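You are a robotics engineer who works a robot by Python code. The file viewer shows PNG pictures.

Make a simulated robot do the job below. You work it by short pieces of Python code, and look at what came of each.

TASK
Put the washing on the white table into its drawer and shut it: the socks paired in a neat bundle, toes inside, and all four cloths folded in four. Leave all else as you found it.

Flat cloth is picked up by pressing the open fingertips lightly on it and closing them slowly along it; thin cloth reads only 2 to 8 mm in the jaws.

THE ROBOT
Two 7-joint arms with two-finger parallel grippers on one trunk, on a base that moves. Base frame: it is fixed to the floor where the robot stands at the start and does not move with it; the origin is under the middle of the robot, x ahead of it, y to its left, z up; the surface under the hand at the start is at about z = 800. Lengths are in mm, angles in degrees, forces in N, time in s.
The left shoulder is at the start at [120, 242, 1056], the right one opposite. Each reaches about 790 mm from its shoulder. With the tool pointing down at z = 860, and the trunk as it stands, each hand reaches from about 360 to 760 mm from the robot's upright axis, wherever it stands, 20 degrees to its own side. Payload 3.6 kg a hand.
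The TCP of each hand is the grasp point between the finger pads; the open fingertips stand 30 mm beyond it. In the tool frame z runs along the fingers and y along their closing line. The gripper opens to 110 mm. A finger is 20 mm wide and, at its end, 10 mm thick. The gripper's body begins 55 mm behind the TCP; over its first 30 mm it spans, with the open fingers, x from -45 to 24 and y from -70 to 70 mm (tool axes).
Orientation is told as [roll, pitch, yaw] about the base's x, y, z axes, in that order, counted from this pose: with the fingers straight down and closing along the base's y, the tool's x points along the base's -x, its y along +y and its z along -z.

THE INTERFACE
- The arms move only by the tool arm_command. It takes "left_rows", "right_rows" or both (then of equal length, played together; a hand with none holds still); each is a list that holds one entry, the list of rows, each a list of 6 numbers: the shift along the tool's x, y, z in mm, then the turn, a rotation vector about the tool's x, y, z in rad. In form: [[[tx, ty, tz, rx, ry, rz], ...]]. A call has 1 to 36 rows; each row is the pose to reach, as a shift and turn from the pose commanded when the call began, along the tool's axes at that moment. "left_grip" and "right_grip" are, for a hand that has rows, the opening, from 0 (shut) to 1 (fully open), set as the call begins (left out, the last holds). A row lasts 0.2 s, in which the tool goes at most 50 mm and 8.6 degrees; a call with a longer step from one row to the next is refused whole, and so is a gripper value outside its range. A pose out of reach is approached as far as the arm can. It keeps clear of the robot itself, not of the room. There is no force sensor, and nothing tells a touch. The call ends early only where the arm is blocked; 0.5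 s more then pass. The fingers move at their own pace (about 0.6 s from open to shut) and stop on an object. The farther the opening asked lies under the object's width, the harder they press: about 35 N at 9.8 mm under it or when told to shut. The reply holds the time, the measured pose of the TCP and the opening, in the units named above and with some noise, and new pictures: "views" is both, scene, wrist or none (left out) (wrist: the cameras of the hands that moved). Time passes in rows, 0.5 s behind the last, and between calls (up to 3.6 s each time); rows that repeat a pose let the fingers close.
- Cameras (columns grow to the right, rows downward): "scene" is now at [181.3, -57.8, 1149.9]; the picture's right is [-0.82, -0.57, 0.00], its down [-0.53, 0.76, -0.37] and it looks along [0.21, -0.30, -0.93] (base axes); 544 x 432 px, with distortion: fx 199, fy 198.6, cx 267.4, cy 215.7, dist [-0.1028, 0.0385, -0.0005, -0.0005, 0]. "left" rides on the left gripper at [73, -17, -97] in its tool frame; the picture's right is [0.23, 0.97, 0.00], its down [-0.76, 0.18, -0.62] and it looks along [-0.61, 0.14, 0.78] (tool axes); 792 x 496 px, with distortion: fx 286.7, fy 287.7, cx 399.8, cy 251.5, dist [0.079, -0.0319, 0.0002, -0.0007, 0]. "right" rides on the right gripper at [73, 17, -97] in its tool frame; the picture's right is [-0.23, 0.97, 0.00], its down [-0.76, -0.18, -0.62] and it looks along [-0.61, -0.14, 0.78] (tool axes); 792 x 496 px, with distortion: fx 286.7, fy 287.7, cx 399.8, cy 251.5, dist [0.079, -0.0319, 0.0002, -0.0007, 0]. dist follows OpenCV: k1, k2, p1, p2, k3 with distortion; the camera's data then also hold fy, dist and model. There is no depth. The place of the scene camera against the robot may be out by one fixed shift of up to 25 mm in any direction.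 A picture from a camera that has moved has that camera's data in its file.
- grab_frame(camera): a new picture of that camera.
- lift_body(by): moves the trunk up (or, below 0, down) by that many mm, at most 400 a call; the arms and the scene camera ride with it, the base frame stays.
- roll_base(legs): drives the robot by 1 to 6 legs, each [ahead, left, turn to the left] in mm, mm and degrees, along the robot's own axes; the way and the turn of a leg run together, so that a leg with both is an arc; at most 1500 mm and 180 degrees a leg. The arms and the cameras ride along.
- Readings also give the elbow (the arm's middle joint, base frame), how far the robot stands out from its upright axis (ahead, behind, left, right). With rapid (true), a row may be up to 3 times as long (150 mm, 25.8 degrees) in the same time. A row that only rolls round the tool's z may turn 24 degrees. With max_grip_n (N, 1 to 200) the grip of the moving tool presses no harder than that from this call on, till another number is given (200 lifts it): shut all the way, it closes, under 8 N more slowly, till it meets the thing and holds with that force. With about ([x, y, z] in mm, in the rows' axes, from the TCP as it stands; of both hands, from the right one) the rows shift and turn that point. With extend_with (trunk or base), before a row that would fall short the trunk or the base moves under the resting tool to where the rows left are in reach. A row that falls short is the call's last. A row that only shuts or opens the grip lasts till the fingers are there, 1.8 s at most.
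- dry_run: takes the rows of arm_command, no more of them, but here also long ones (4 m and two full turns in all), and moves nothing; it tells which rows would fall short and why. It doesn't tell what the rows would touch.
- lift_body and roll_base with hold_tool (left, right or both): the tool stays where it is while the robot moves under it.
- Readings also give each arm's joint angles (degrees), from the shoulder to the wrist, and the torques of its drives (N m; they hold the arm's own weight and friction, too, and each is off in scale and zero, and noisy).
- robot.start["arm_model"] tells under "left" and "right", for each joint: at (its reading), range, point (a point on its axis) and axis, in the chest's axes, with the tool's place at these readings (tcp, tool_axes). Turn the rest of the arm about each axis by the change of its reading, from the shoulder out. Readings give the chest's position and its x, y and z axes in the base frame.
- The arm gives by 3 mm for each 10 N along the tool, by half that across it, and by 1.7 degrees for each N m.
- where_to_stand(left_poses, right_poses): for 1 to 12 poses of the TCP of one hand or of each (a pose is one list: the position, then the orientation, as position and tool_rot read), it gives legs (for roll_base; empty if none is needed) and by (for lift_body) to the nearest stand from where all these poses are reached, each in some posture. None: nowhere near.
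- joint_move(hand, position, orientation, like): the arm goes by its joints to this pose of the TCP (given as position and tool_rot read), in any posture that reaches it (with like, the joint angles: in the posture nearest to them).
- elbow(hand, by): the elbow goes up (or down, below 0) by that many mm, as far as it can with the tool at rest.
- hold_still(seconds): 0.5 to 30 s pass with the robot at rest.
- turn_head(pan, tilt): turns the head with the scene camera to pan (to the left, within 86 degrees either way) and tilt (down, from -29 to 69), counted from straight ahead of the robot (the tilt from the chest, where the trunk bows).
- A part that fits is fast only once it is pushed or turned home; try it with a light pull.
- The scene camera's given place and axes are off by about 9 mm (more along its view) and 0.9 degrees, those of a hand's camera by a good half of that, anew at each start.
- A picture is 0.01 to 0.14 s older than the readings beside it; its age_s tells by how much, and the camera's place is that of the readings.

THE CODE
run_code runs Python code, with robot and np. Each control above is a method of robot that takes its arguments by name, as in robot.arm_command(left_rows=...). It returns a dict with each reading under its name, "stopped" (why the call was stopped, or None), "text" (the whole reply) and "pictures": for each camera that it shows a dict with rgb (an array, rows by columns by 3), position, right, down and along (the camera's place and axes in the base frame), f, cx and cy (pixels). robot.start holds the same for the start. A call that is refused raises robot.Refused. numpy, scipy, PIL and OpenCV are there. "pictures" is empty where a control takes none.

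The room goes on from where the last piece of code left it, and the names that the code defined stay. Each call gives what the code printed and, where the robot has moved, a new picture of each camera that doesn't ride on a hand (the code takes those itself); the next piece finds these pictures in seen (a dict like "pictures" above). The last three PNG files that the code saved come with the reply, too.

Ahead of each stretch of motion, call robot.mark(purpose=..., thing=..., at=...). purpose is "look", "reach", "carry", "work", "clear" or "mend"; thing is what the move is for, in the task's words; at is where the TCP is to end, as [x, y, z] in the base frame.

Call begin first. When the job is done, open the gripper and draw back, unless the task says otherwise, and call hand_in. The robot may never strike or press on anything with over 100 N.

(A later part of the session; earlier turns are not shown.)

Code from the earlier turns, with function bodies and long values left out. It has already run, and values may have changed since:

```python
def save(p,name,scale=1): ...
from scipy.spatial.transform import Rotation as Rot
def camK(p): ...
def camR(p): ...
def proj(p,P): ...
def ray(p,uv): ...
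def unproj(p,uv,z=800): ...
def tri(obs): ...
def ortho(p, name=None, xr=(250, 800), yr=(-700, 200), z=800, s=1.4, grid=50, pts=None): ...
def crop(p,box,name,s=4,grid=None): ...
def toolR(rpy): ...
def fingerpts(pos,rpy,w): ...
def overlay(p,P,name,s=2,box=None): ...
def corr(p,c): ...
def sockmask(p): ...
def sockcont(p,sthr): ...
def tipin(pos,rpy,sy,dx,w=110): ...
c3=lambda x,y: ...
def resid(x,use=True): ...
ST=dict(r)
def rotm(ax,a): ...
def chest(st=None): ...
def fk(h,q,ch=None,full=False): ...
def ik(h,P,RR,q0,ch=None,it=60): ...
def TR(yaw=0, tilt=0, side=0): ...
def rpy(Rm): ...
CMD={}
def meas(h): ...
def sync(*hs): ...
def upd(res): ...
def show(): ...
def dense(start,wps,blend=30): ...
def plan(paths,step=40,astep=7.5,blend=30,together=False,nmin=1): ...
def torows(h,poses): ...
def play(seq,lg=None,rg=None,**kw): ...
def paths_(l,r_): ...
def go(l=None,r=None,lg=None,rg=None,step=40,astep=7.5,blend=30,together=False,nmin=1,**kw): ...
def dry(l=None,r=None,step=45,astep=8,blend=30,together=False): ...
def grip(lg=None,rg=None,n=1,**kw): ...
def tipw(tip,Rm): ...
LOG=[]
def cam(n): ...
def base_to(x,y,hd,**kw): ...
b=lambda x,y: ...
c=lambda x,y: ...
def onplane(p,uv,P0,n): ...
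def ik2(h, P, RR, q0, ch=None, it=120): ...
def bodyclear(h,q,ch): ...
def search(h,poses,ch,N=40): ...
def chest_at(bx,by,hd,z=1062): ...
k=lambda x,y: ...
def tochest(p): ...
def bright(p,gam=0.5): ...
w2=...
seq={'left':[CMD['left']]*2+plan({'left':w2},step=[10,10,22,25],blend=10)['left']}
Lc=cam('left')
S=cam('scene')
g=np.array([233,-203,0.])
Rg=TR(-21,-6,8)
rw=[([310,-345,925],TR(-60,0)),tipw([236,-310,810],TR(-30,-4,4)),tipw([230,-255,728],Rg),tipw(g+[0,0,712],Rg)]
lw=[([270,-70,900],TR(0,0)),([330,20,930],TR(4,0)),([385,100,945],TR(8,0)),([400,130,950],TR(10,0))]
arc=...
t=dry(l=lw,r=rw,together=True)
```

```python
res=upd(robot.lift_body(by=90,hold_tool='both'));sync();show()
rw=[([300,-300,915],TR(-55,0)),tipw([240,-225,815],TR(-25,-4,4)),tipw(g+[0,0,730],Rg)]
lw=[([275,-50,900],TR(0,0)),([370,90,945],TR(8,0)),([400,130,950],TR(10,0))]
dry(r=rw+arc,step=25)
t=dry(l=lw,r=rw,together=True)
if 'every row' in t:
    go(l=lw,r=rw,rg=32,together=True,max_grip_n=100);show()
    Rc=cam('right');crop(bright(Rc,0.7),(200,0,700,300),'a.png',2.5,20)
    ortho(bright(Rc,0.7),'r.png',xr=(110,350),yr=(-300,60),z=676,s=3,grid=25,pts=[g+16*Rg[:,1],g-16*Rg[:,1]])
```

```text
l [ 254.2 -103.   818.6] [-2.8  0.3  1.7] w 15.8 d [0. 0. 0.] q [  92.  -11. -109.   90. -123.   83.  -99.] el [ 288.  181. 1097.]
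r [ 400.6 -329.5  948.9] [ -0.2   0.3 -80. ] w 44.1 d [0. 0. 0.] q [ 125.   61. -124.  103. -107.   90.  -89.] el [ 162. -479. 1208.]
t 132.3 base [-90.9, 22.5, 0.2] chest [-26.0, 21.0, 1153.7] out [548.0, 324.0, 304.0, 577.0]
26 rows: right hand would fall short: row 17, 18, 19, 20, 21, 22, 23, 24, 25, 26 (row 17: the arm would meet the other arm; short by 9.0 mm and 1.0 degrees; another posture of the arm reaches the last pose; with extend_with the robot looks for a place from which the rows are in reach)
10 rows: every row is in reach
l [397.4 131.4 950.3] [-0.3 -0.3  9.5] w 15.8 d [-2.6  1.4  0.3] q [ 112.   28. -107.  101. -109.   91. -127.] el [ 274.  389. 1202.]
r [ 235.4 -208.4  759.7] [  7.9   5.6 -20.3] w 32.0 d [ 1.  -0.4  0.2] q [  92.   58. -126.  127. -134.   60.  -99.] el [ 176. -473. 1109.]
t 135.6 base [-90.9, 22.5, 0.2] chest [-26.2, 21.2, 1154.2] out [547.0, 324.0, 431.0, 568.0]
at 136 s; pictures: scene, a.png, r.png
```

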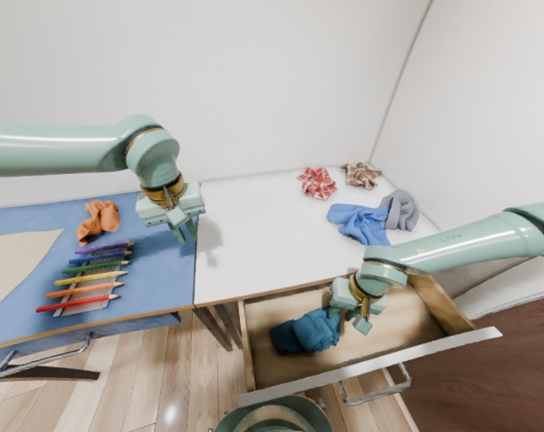

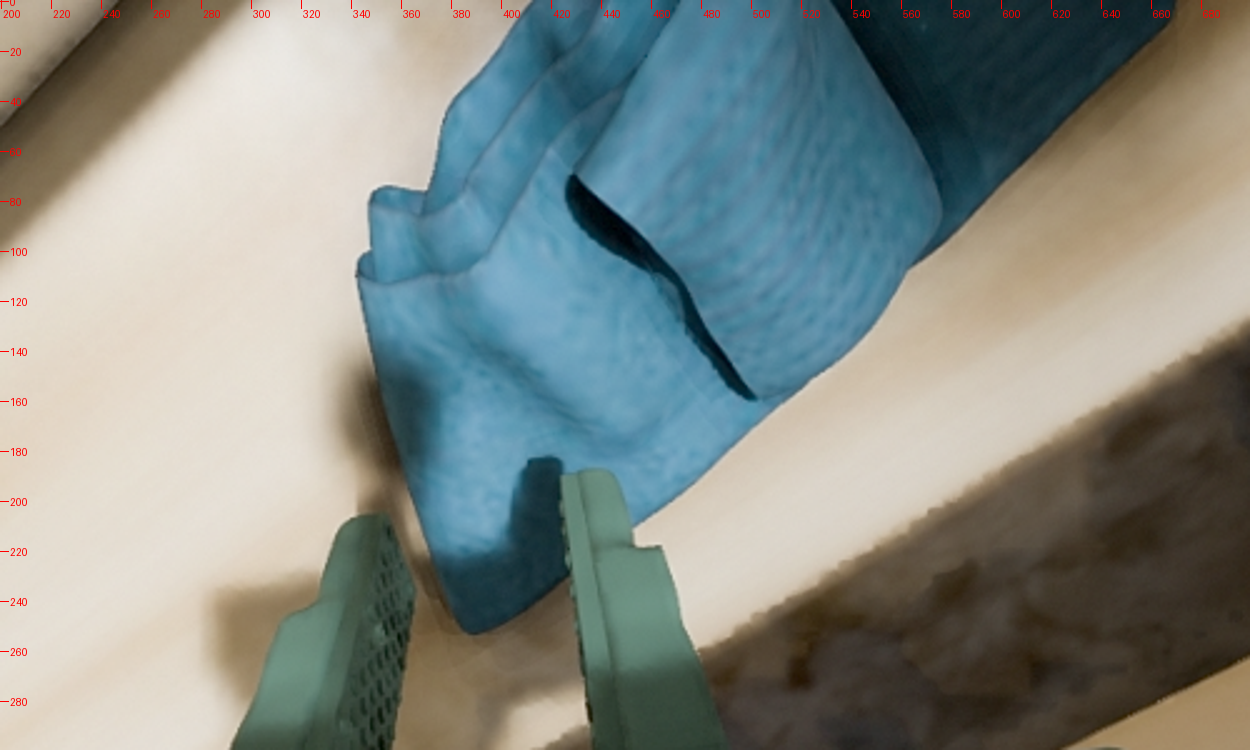

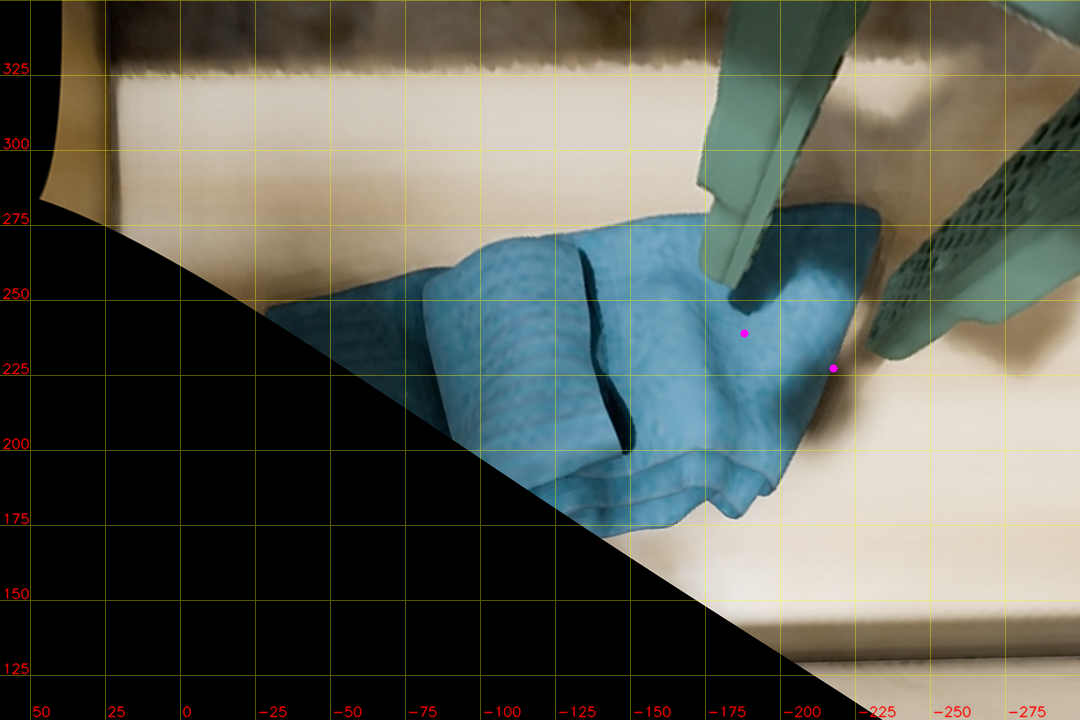

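```python
g=np.array([232.5,-205,0.])
go(r=[tipw(g+[0,0,668.5],Rg)],step=14);show()
grip(rg=0,max_grip_n=25);show()
arc1=[tipw([232,-192,712],TR(-17,-6,5)),tipw([229,-155,755],TR(-8,-6,0)),tipw([222,-105,774],TR(3,-4,-4))]
t=dry(r=arc1+arc[-2:],step=18)
go(r=arc1,step=18);show()
Rc=cam('right');crop(bright(Rc,0.7),(200,0,700,300),'a.png',2.5,20)
S=cam('scene');crop(bright(S,0.6),(235,280,375,410),'s.png',6,10)
```

```text
l [397.  131.4 950.6] [-0.3 -0.3  9.5] w 15.8 d [-3.   1.4  0.6] q [ 112.   28. -107.  101. -109.   91. -127.] el [ 274.  389. 1202.]
r [ 235.2 -210.6  700. ] [  8.    5.6 -20.4] w 32.0 d [ 1.3 -0.6  2. ] q [  83.   54. -126.  117. -137.   52.  -96.] el [ 186. -456. 1073.]
t 137.2 base [-90.9, 22.5, 0.2] chest [-27.5, 21.3, 1154.0] out [547.0, 324.0, 431.0, 555.0]
l [397.  131.4 950.4] [-0.3 -0.3  9.5] w 15.8 d [-3.   1.4  0.4] q [ 112.   28. -107.  101. -109.   91. -127.] el [ 274.  389. 1202.]
r [ 236.5 -208.7  702. ] [  8.1   5.3 -20.3] w 6.7 d [2.6 1.3 4. ] q [  83.   54. -126.  118. -138.   53.  -96.] el [ 186. -456. 1073.]
t 138.3 base [-90.9, 22.5, 0.2] chest [-27.5, 21.3, 1153.9] out [547.0, 324.0, 431.0, 555.0]
17 rows: every row is in reach
l [397.3 131.5 950.4] [-0.3 -0.3  9.5] w 15.8 d [-2.7  1.5  0.4] q [ 112.   28. -107.  101. -109.   91. -127.] el [ 274.  389. 1202.]
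r [ 224.5 -103.9  804.8] [-4.5  3.6  2.4] w 5.4 d [ 0.5 -1.1  0.9] q [ 100.   27. -124.  128. -131.   80. -100.] el [ 285. -337. 1136.]
t 140.7 base [-90.9, 22.5, 0.2] chest [-27.1, 21.4, 1154.0] out [547.0, 324.0, 431.0, 433.0]
at 141 s; pictures: scene, a.png, s.png
```

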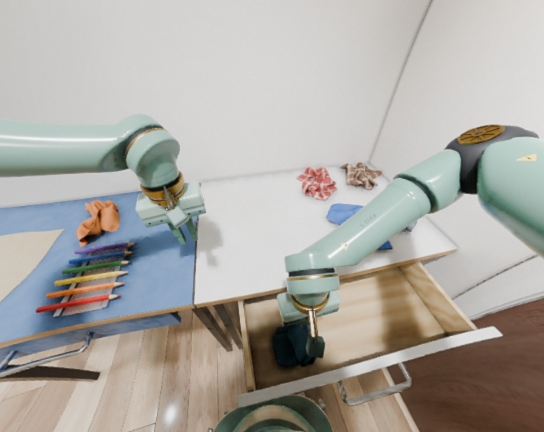

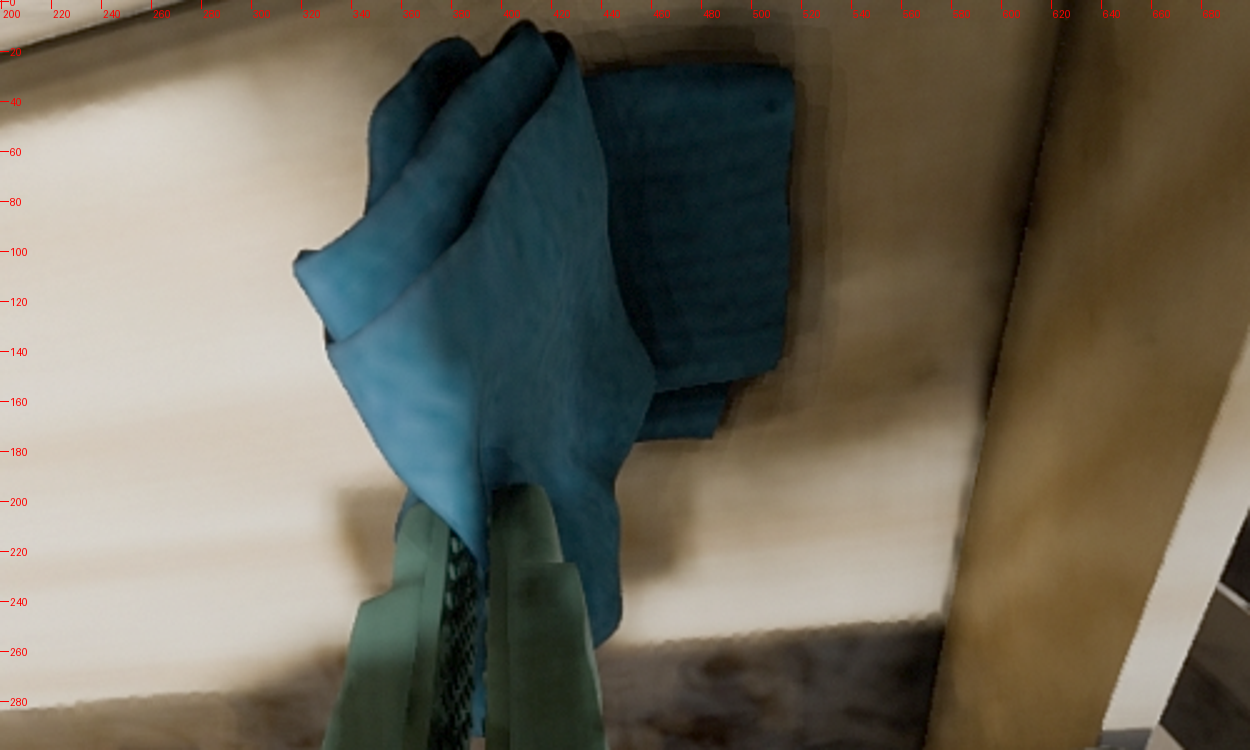

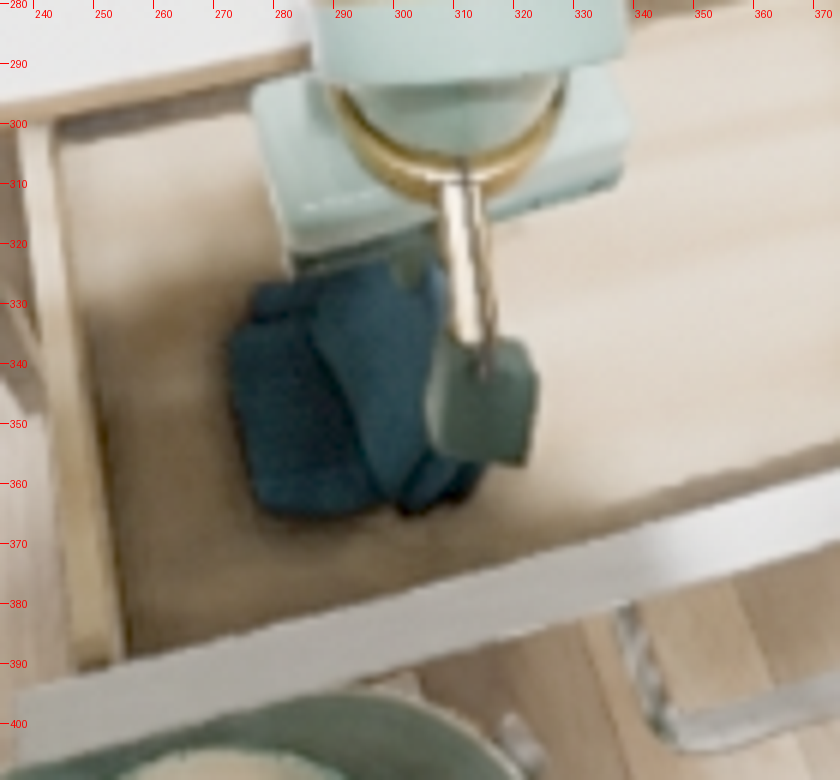

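```python
arc2=[tipw([218,-58,748],TR(13,-3,-10)),tipw([213,-28,715],TR(20,-2,-14)),tipw([211,-14,694],TR(23,-2,-15))]
out=[tipw([210,-4,706],TR(23,-2,-13)),tipw([215,-10,760],TR(15,-2,-6)),tipw([250,-70,800],TR(0,-2,0))]
t=dry(r=arc2+out,step=18)
go(r=arc2,step=16);show()
Rc=cam('right');crop(bright(Rc,0.6),(150,0,650,300),'a.png',2.5,20)
robot.mark(purpose="clear", thing="sock bundle", at=[250,-70,830])
seq={'right':[CMD['right']]*2+plan({'right':out},step=[12,22,30],blend=12)['right']}
play(seq,rg=22,max_grip_n=100);show()
Rc=cam('right');crop(bright(Rc,0.6),(250,0,750,300),'r.png',2.5,20)
S=cam('scene');crop(bright(S,0.6),(225,280,365,410),'s.png',6,10)
```

```text
16 rows: every row is in reach
l [397.3 131.3 950.4] [-0.3 -0.3  9.5] w 15.8 d [-2.7  1.3  0.4] q [ 112.   28. -107.  101. -109.   91. -127.] el [ 274.  389. 1202.]
r [210.8  -5.  721.5] [-15.5   1.7  22.3] w 5.7 d [ 1.9  1.4 -1.5] q [  90.   -5. -131.  105. -134.   84. -107.] el [ 295. -166. 1079.]
t 143.3 base [-90.9, 22.5, 0.2] chest [-27.1, 21.2, 1154.0] out [547.0, 324.0, 431.0, 302.0]
l [397.3 131.5 950.3] [-0.3 -0.3  9.5] w 15.8 d [-2.7  1.5  0.3] q [ 112.   28. -107.  101. -109.   91. -127.] el [ 274.  389. 1202.]
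r [252.7 -70.4 830.8] [0.  1.9 0. ] w 21.4 d [ 1.7 -0.4  0.8] q [ 102.   26. -119.  125. -126.   78. -100.] el [ 289. -332. 1144.]
t 146.0 base [-90.9, 22.5, 0.2] chest [-27.1, 21.2, 1154.0] out [547.0, 324.0, 431.0, 426.0]
at 146 s; pictures: scene, a.png, r.png, s.png
```

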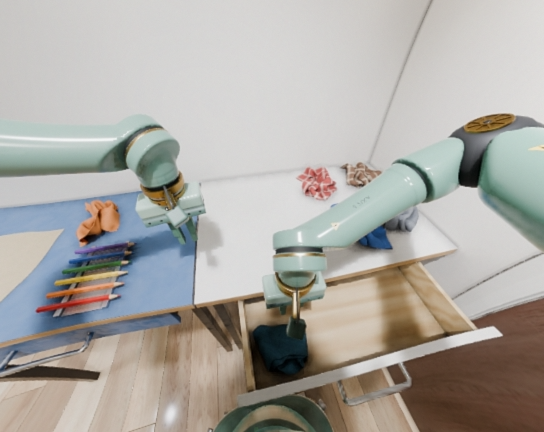

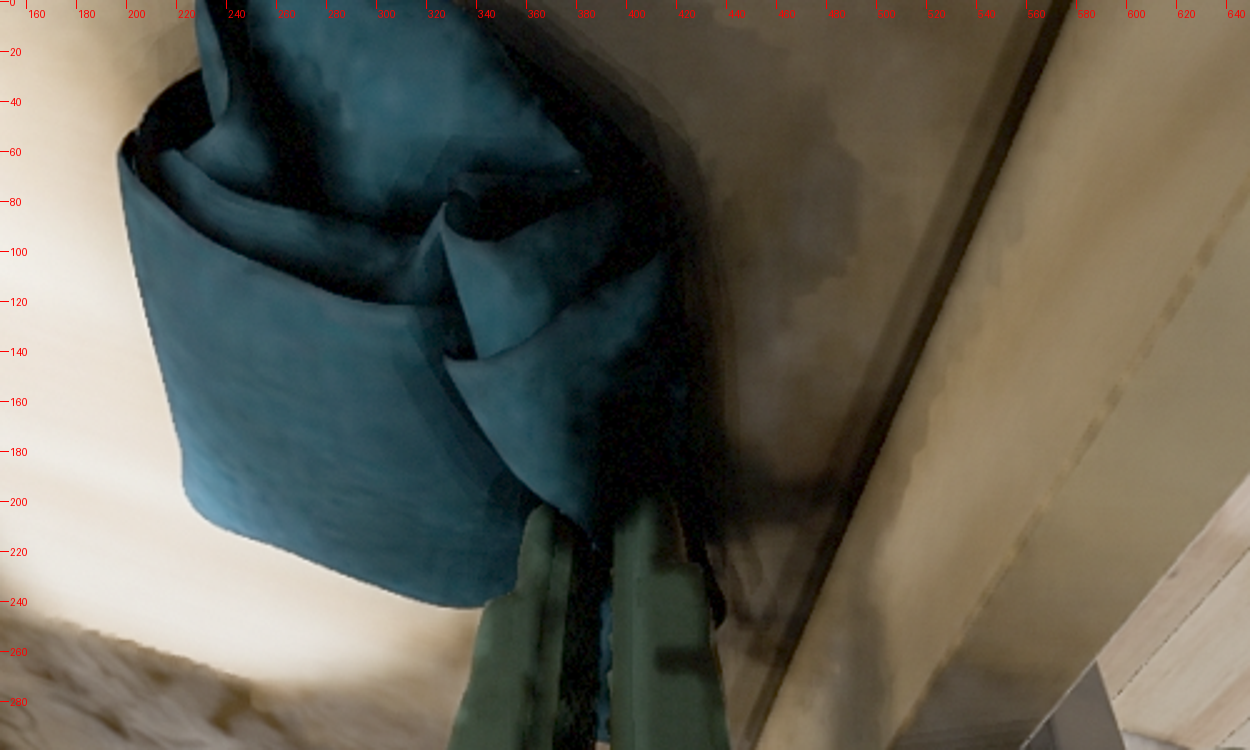

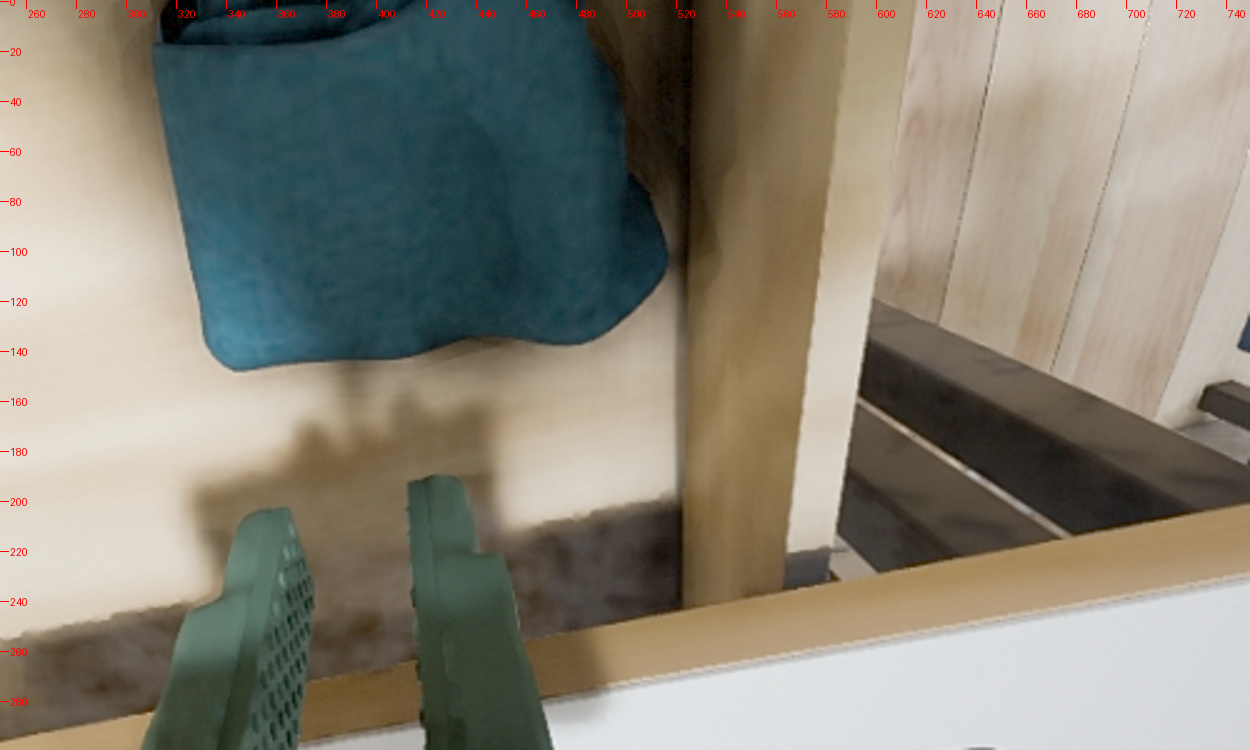

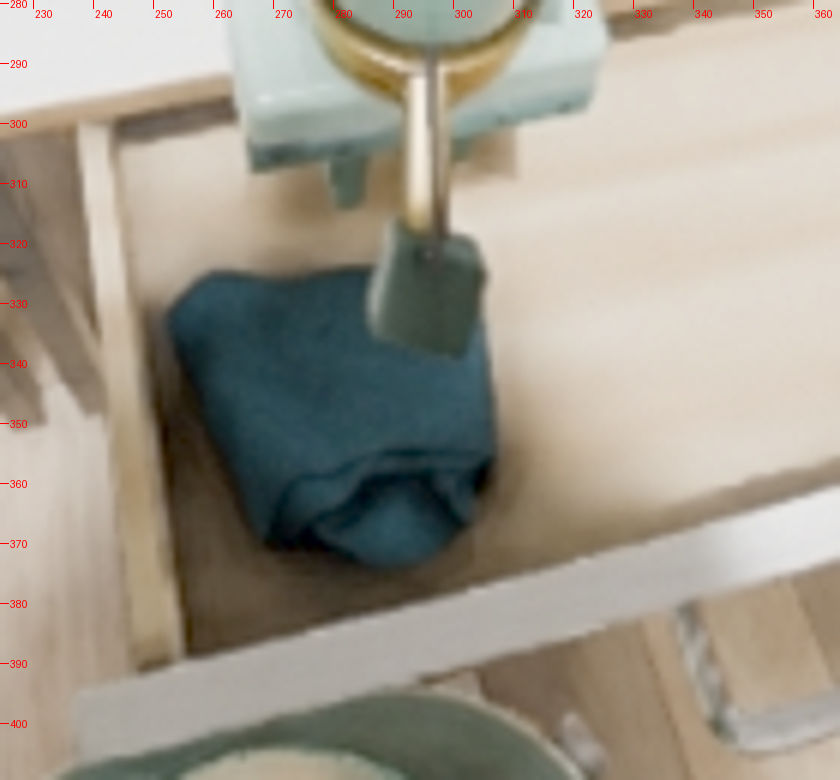

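```python
ortho(bright(S,0.5),'s.png',xr=(110,320),yr=(-180,60),z=676,s=4,grid=25)
Rs=[p for p in LOG if p['name']=='right'];print([p['t'] for p in Rs])
ortho(bright(Rs[-2],0.45),'r.png',xr=(110,320),yr=(-180,60),z=676,s=4,grid=25)
ortho(bright(Rs[-3],0.5),'a.png',xr=(110,320),yr=(-180,60),z=672,s=4,grid=25)
```

```text
[68.1, 76.1, 78.4, 79.8, 82.3, 84.9, 94.0, 105.3, 135.6, 140.7, 143.3, 146.0]
at 146 s; pictures: s.png, r.png, a.png
```

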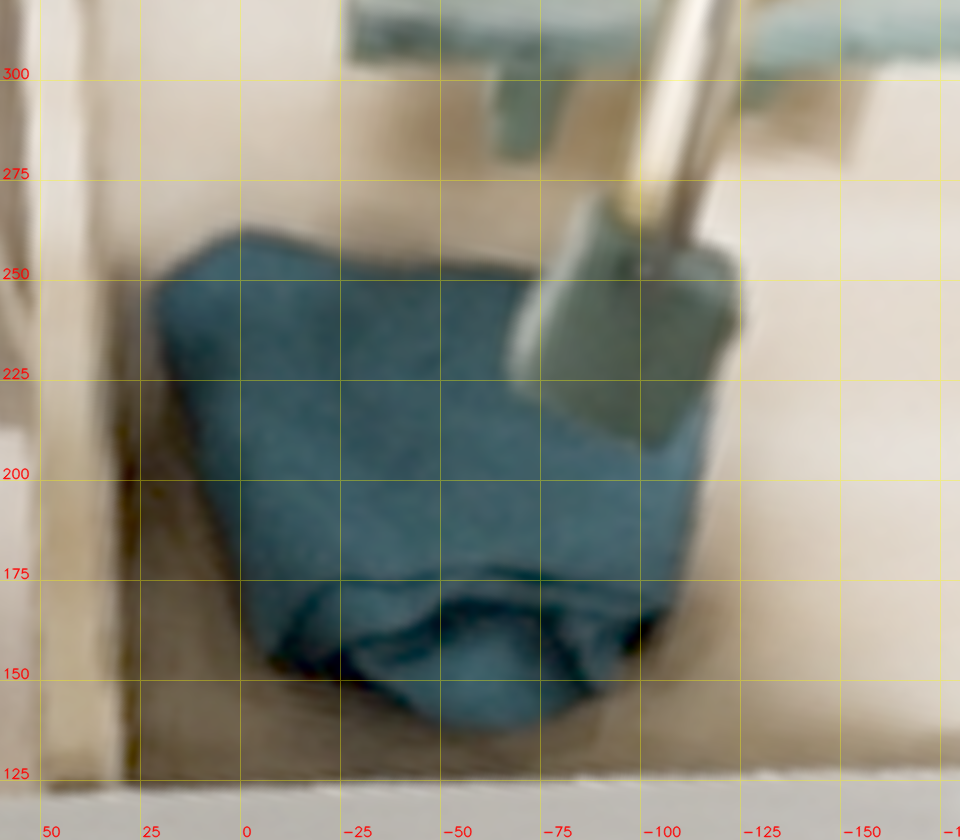

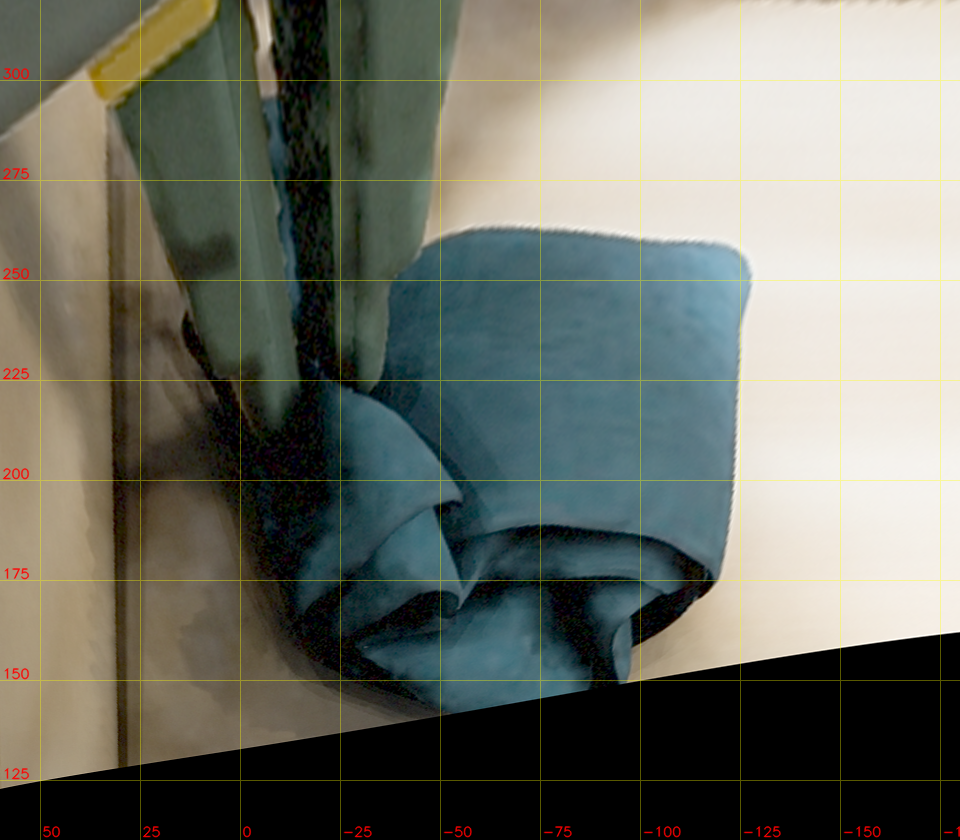

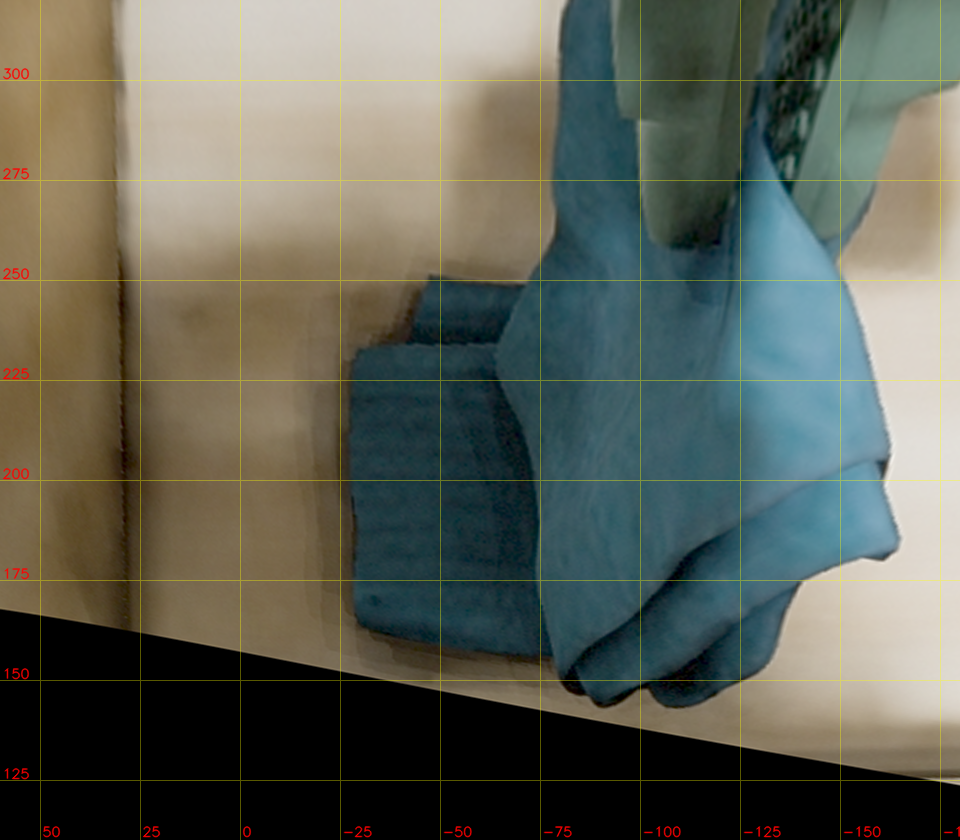

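```python
robot.mark(purpose="reach", thing="blue cloth's corner", at=[372,-407,829])
rw=[([275,-150,900],TR(-15,0)),([352,-405,905],TR(-54,0))]
t=dry(r=rw)
go(r=rw,rg=36,blend=60);show()
Rc=cam('right');save(Rc,'a.png',1.4);ortho(Rc,'r.png',xr=(310,620),yr=(-600,-240),z=801,s=2.8,grid=25)
```

```text
10 rows: every row is in reach
l [397.4 131.3 950.3] [-0.3 -0.3  9.5] w 15.8 d [-2.6  1.3  0.3] q [ 112.   28. -107.  101. -109.   91. -127.] el [ 274.  389. 1202.]
r [ 353.  -402.2  907. ] [ -0.1  -0.3 -53.9] w 35.6 d [1.  2.8 2. ] q [ 118.   76. -121.  107. -117.   91. -123.] el [  94. -516. 1168.]
t 149.3 base [-90.9, 22.5, 0.2] chest [-27.1, 21.1, 1154.0] out [547.0, 324.0, 431.0, 607.0]
at 149 s; pictures: scene, a.png, r.png
```

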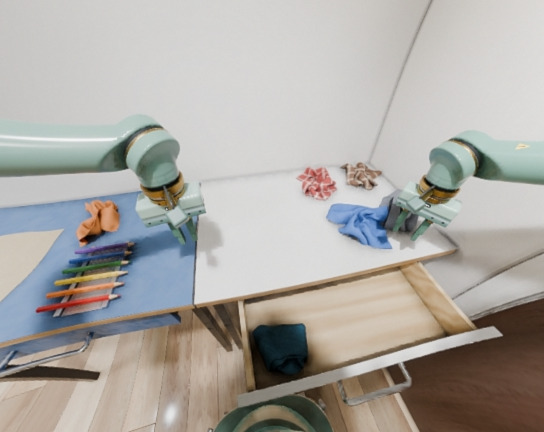

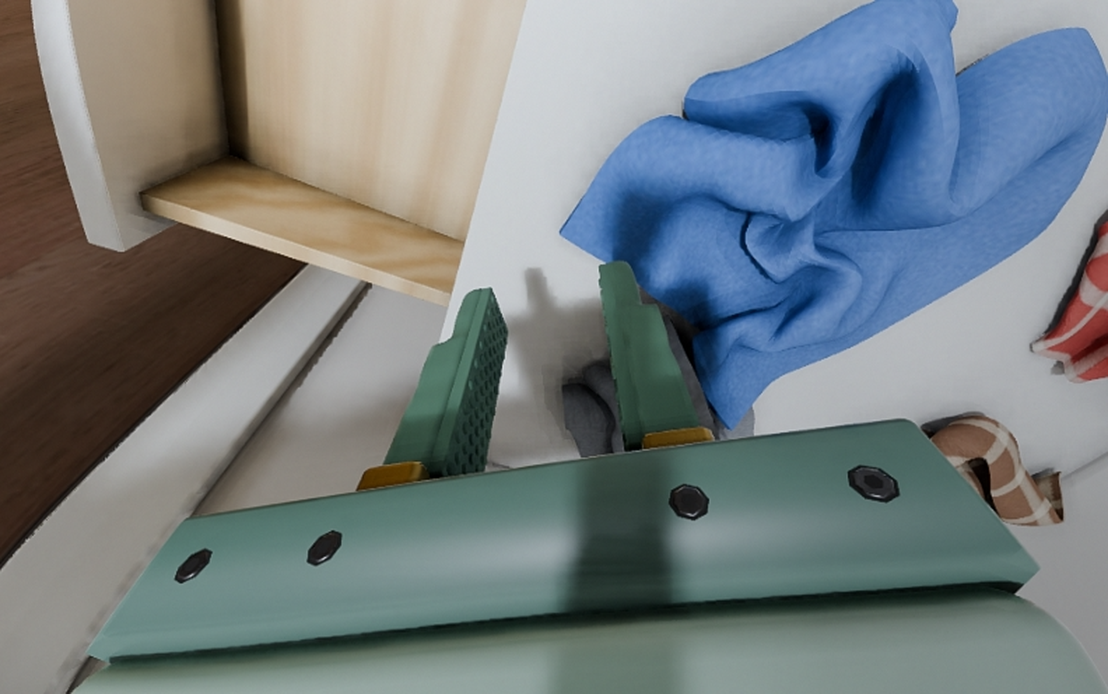

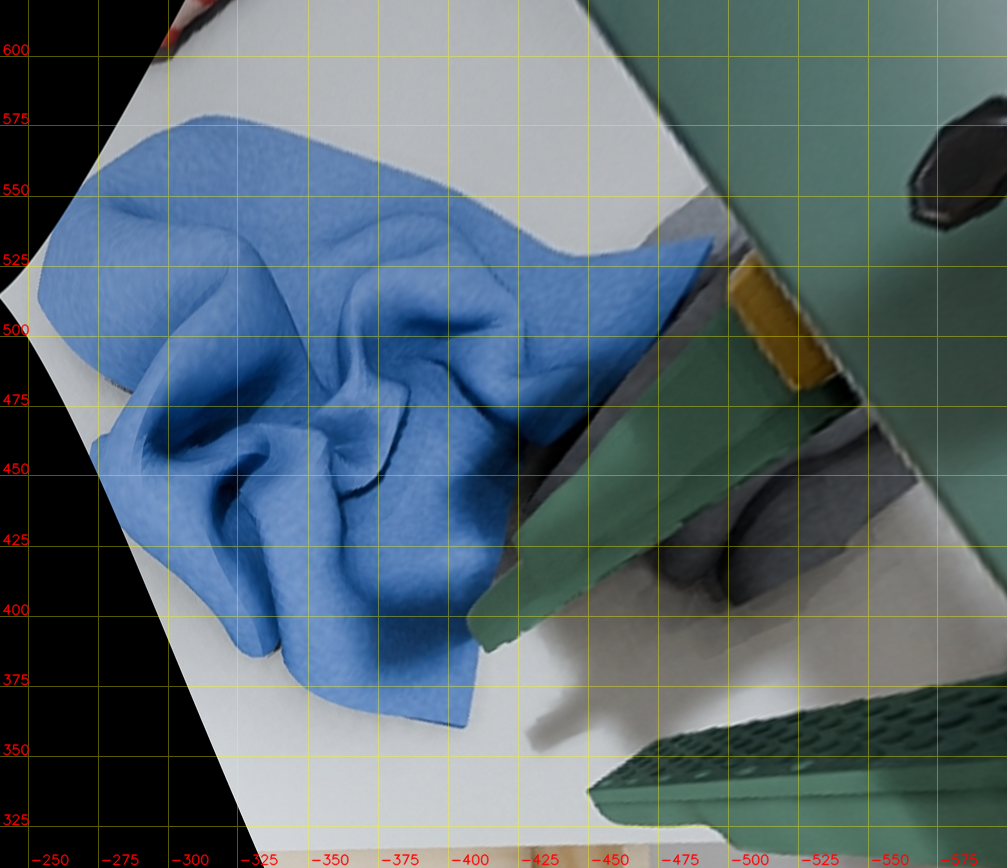

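```python
ZP=798.0
def dirv(a): return np.array([np.cos(np.radians(a)),np.sin(np.radians(a)),0])
g=np.array([360,-407,0])+16*dirv(37);Rg=TR(-53)
go(r=[tipw(g+[0,0,825],Rg),tipw(g+[0,0,ZP],Rg)],step=[22,11],blend=10);show()
grip(rg=0,max_grip_n=25);show()
Rc=cam('right');crop(Rc,(250,80,600,330),'a.png',3)
robot.mark(purpose="carry", thing="blue cloth", at=[470,-30,1130])
go(r=[tipw(g+[12,12,860],Rg)],step=25);show()
Rc=cam('right');save(Rc,'r.png',1.3)
```

```text
l [396.3 130.6 951.9] [-0.3 -0.3  9.6] w 15.8 d [-3.7  0.6  1.9] q [ 112.   28. -107.  101. -109.   91. -127.] el [ 277.  388. 1204.]
r [ 373.8 -396.9  832.6] [  0.4  -0.5 -53.2] w 35.7 d [1.  0.5 4.6] q [ 107.   68. -123.   98. -113.   74. -117.] el [ 136. -500. 1150.]
t 150.8 base [-90.9, 22.5, 0.2] chest [-27.2, 22.0, 1154.5] out [546.0, 324.0, 431.0, 593.0]
l [396.4 130.7 951.8] [-0.3 -0.3  9.6] w 15.8 d [-3.6  0.7  1.8] q [ 112.   28. -107.  101. -109.   91. -127.] el [ 273.  386. 1204.]
r [ 375.7 -395.9  832.9] [  0.1  -0.4 -53.1] w 4.5 d [2.9 1.5 4.9] q [ 107.   68. -123.   98. -113.   74. -117.] el [ 137. -500. 1153.]
t 152.2 base [-90.9, 22.5, 0.2] chest [-27.0, 22.2, 1154.4] out [546.0, 324.0, 432.0, 592.0]
l [398.3 130.9 950.5] [-0.3 -0.3  9.6] w 15.8 d [-1.7  0.9  0.5] q [ 112.   28. -107.  101. -109.   91. -127.] el [ 275.  386. 1207.]
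r [ 384.9 -384.   892.8] [  0.   -0.3 -53.2] w 4.5 d [0.1 1.4 2.8] q [ 115.   68. -121.  101. -113.   85. -120.] el [ 134. -499. 1171.]
t 153.4 base [-90.9, 22.5, 0.2] chest [-26.3, 22.3, 1155.0] out [547.0, 324.0, 431.0, 594.0]
at 153 s; pictures: scene, a.png, r.png
```

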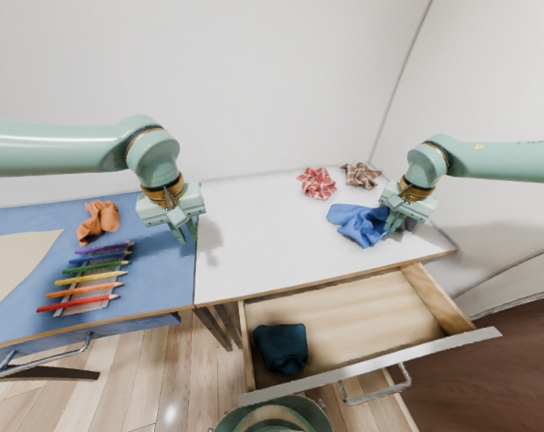

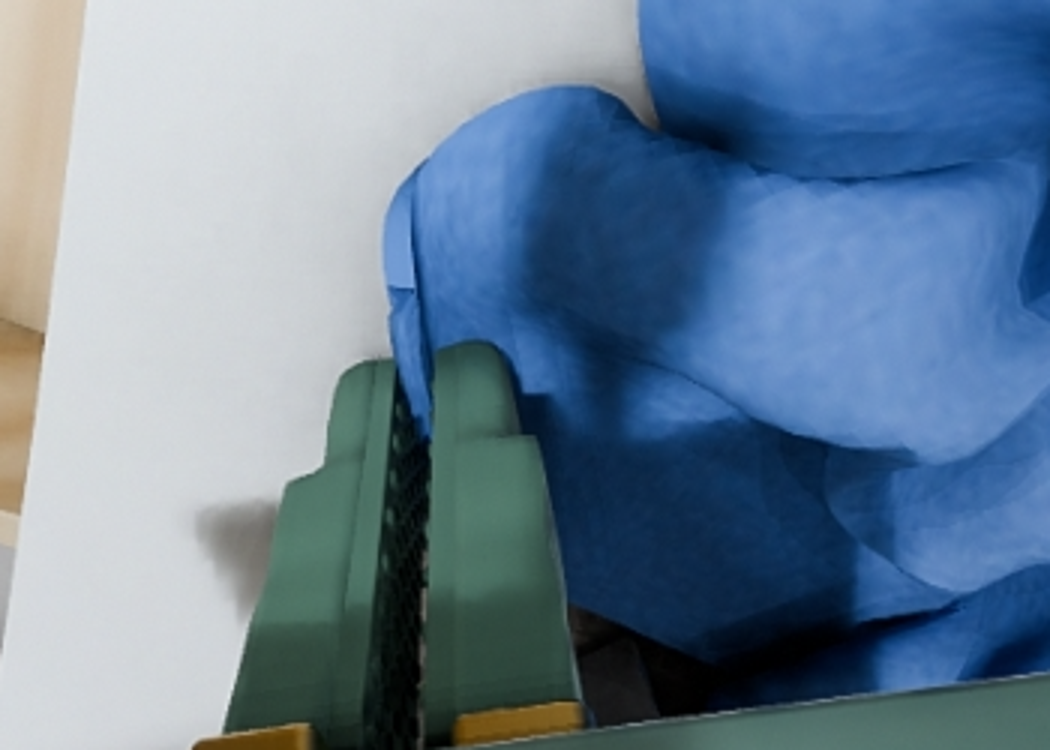

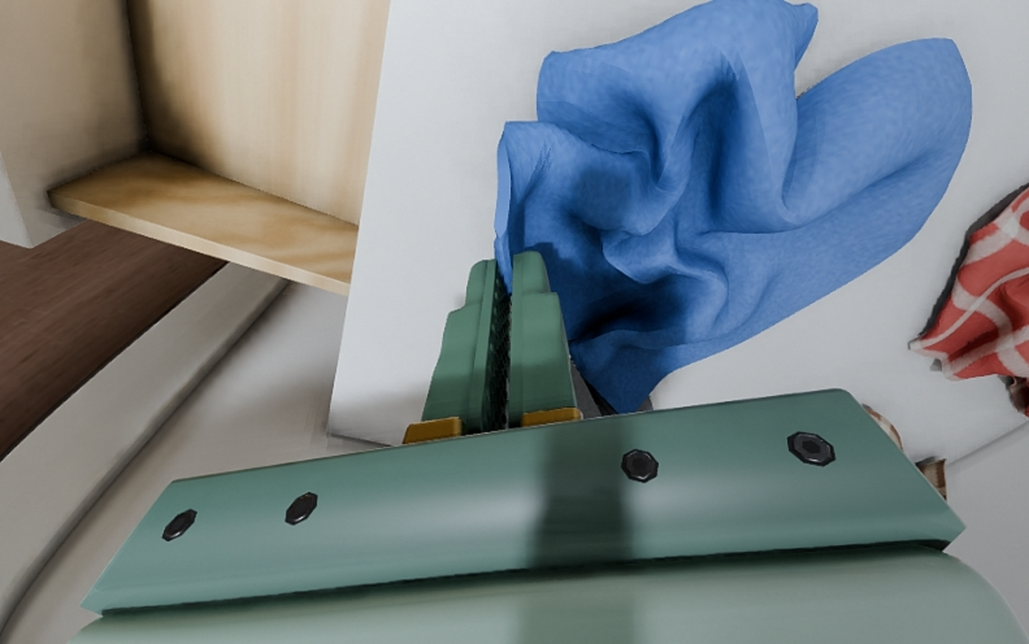

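```python
rw=[([425,-345,1080],TR(-50)),([455,-220,1195],TR(-47)),([485,-30,1200],TR(-45))]
t=dry(r=rw,step=40,blend=80)
if 'every row' in t:
    go(r=rw,step=36,blend=80);show()
    S=cam('scene');Lc=cam('left');Rc=cam('right');save(Rc,'r.png',1.2);save(Lc,'l.png',1.2);crop(S,(150,40,400,300),'s.png',4)
```

```text
15 rows: every row is in reach
l [398.4 131.  950.3] [-0.3 -0.3  9.6] w 15.8 d [-1.6  1.   0.3] q [ 113.   28. -107.  102. -109.   91. -127.] el [ 280.  390. 1203.]
r [ 484.2  -28.4 1200.8] [ -0.1  -0.2 -45.4] w 4.5 d [-0.8  1.6  0.8] q [ 134.    1. -111.   45.  -98.  127. -138.] el [ 258. -196. 1317.]
t 157.8 base [-90.9, 22.5, 0.2] chest [-24.5, 22.4, 1153.2] out [631.0, 324.0, 431.0, 304.0]
at 158 s; pictures: scene, r.png, l.png, s.png
```

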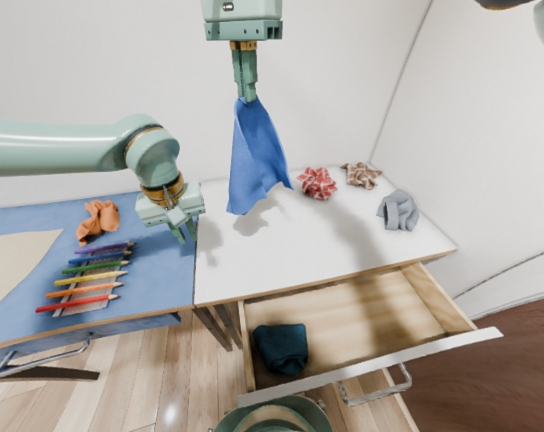

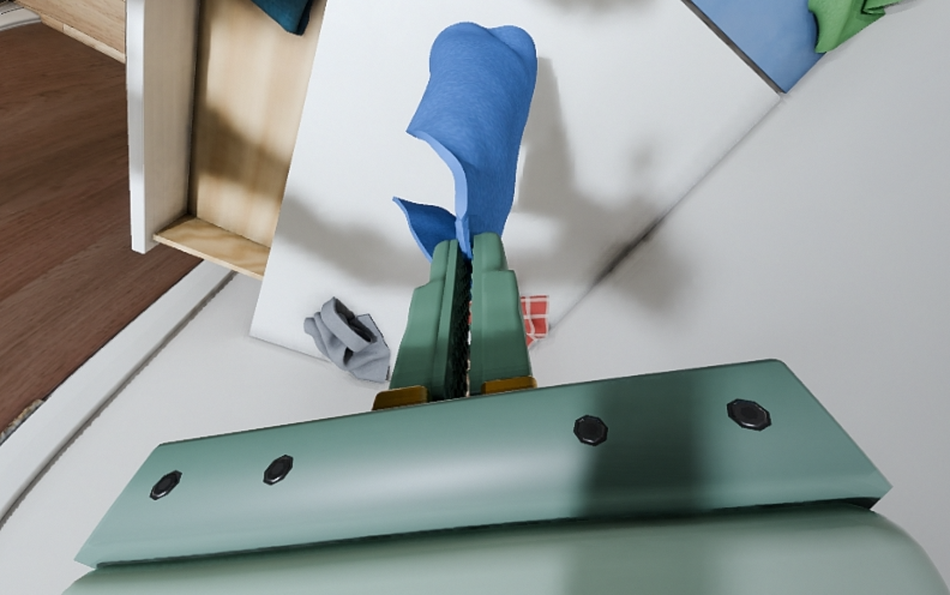

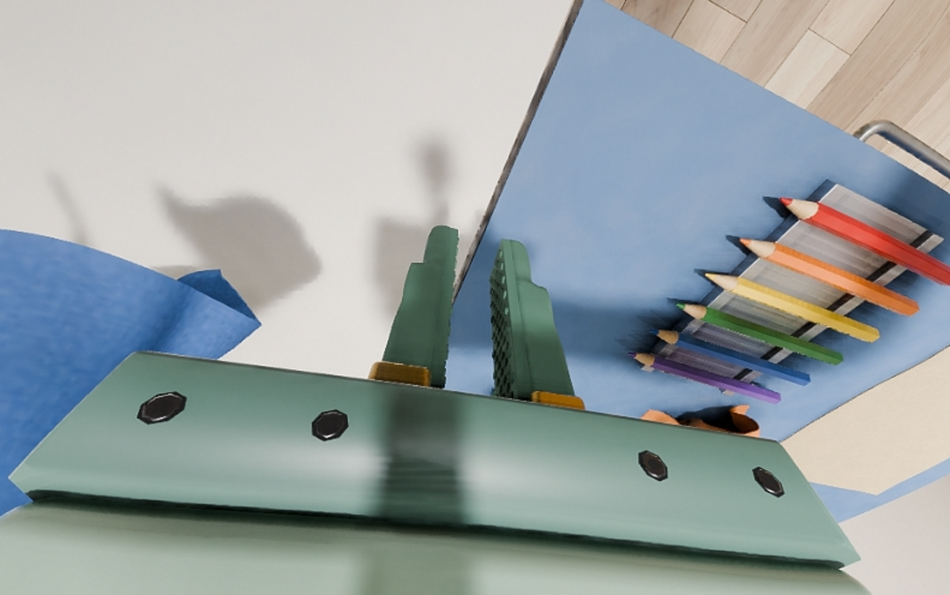

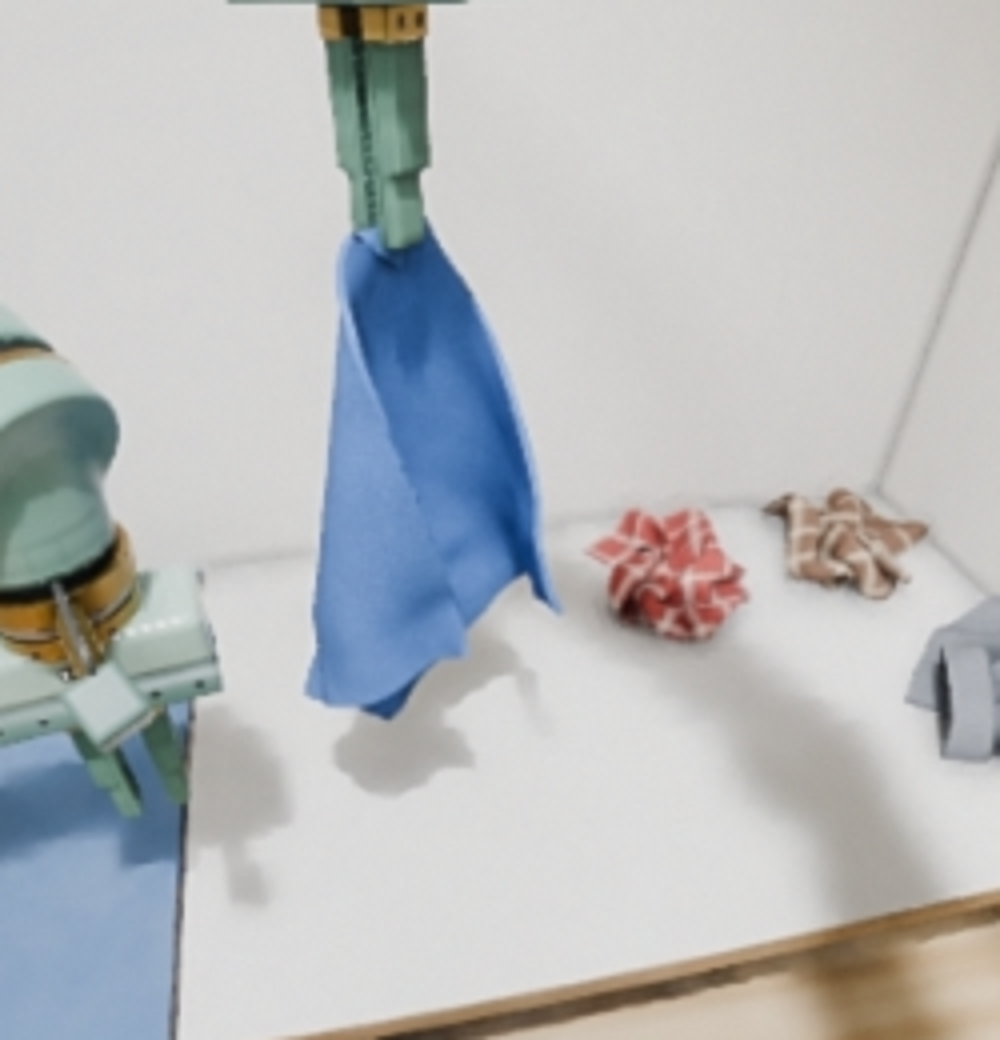

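```python
sc=lambda x,y:(150+x/4-.5,40+y/4-.5);k=lambda x,y:(x/1.2-.5,y/1.2-.5)
D,e=tri([(S,sc(465,655)),(Rc,k(407,131))]);B,e2=tri([(S,sc(560,612)),(Rc,k(392,197))])
tip=np.array(ST['right_position'])-[0,0,30]
print(D,e,np.linalg.norm(D-tip),B,e2,np.linalg.norm(B-tip))
for a in(k(261,324),k(219,270)):
    for b_ in(sc(388,718),sc(306,692)):
        C,e=tri([(S,b_),(Lc,a)]);print(C,np.round(e,1),np.linalg.norm(C-tip))
```

```text
[433.5 -54.1 966.6] [3.5222663972598385, 3.5222663972597896] 211.96581873232253 [ 444.7 -109.6  980.2] [1.6764633271280083, 1.6764633271279112] 210.9111161253422
[580.4   2.1 800. ] [20.3 20.3] 384.2625665584895
[486.   47.6 904.5] [1.1 1.1] 276.9260840448678
[514.9  -3.9 842.9] [2.5 2.5] 330.2249761774291
[439.5  43.3 935.9] [7.7 7.7] 249.59210244201984
at 158 s; pictures: none, as the robot has not moved
```

```python
def LN(Rm,az,ang):
    # lean the wrist toward azimuth az by ang degrees
    return Rot.from_rotvec(np.radians(ang)*dirv(az+90)).as_matrix()@Rm
robot.mark(purpose="work", thing="blue cloth (spread it)", at=[568,-135,845])
P0=np.array([278,159,0.]);d=dirv(-45)
pre=[tipw([400,60,1170],TR(-95)),tipw(P0+[0,0,1150],TR(-135))]
lw=[([385,260,965],TR(10)),([380,370,975],TR(10))]
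lay=[tipw(P0+s*d+[0,0,800+h],LN(TR(-135),180,ln)) for s,h,ln in((60,312,0),(150,238,0),(250,148,0),(345,62,4),(415,14,10))]
dry(l=lw,r=pre,together=True)
```

```text
13 rows: every row is in reach
at 158 s; pictures: scene
```

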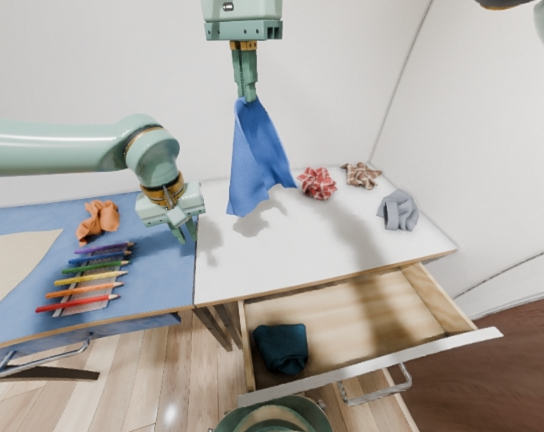

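```python
go(l=lw,r=pre,together=True,blend=60);show()
S=cam('scene');save(S,'a.png',2)
t=dry(r=lay,step=30)
if 'every row' in t:
    go(r=lay,step=30);show()
    S=cam('scene');Rc=cam('right');save(Rc,'r.png',1.2);ortho(S,'s.png',xr=(280,700),yr=(-280,200),z=802,s=2)
```

```text
l [378.4 368.8 973.7] [-0.3 -0.3  9.6] w 15.8 d [-1.6 -1.2 -1.3] q [ 124.   64. -117.  108. -112.   98. -160.] el [ 142.  534. 1200.]
r [ 277.2  159.3 1180.5] [   0.2    0.  -135.2] w 3.8 d [-0.8  0.3  0.5] q [136. -13. -88.  71. -95. 118.   2.] el [ 233. -120. 1324.]
t 165.0 base [-90.9, 22.4, 0.2] chest [-24.7, 22.5, 1153.2] out [519.0, 324.0, 585.0, 305.0]
19 rows: every row is in reach
l [378.4 368.7 973.7] [-0.3 -0.3  9.6] w 15.8 d [-1.6 -1.3 -1.3] q [ 124.   64. -117.  108. -112.   98. -160.] el [ 142.  534. 1200.]
r [ 567.  -134.9  846. ] [   7.5    6.9 -134.6] w 3.5 d [ 0.8 -0.5  2.5] q [  96.   17. -108.   56. -111.   76.  -25.] el [ 304. -284. 1120.]
t 170.0 base [-90.9, 22.5, 0.2] chest [-24.7, 22.4, 1153.3] out [725.0, 324.0, 585.0, 383.0]
at 170 s; pictures: scene, a.png, r.png, s.png
```

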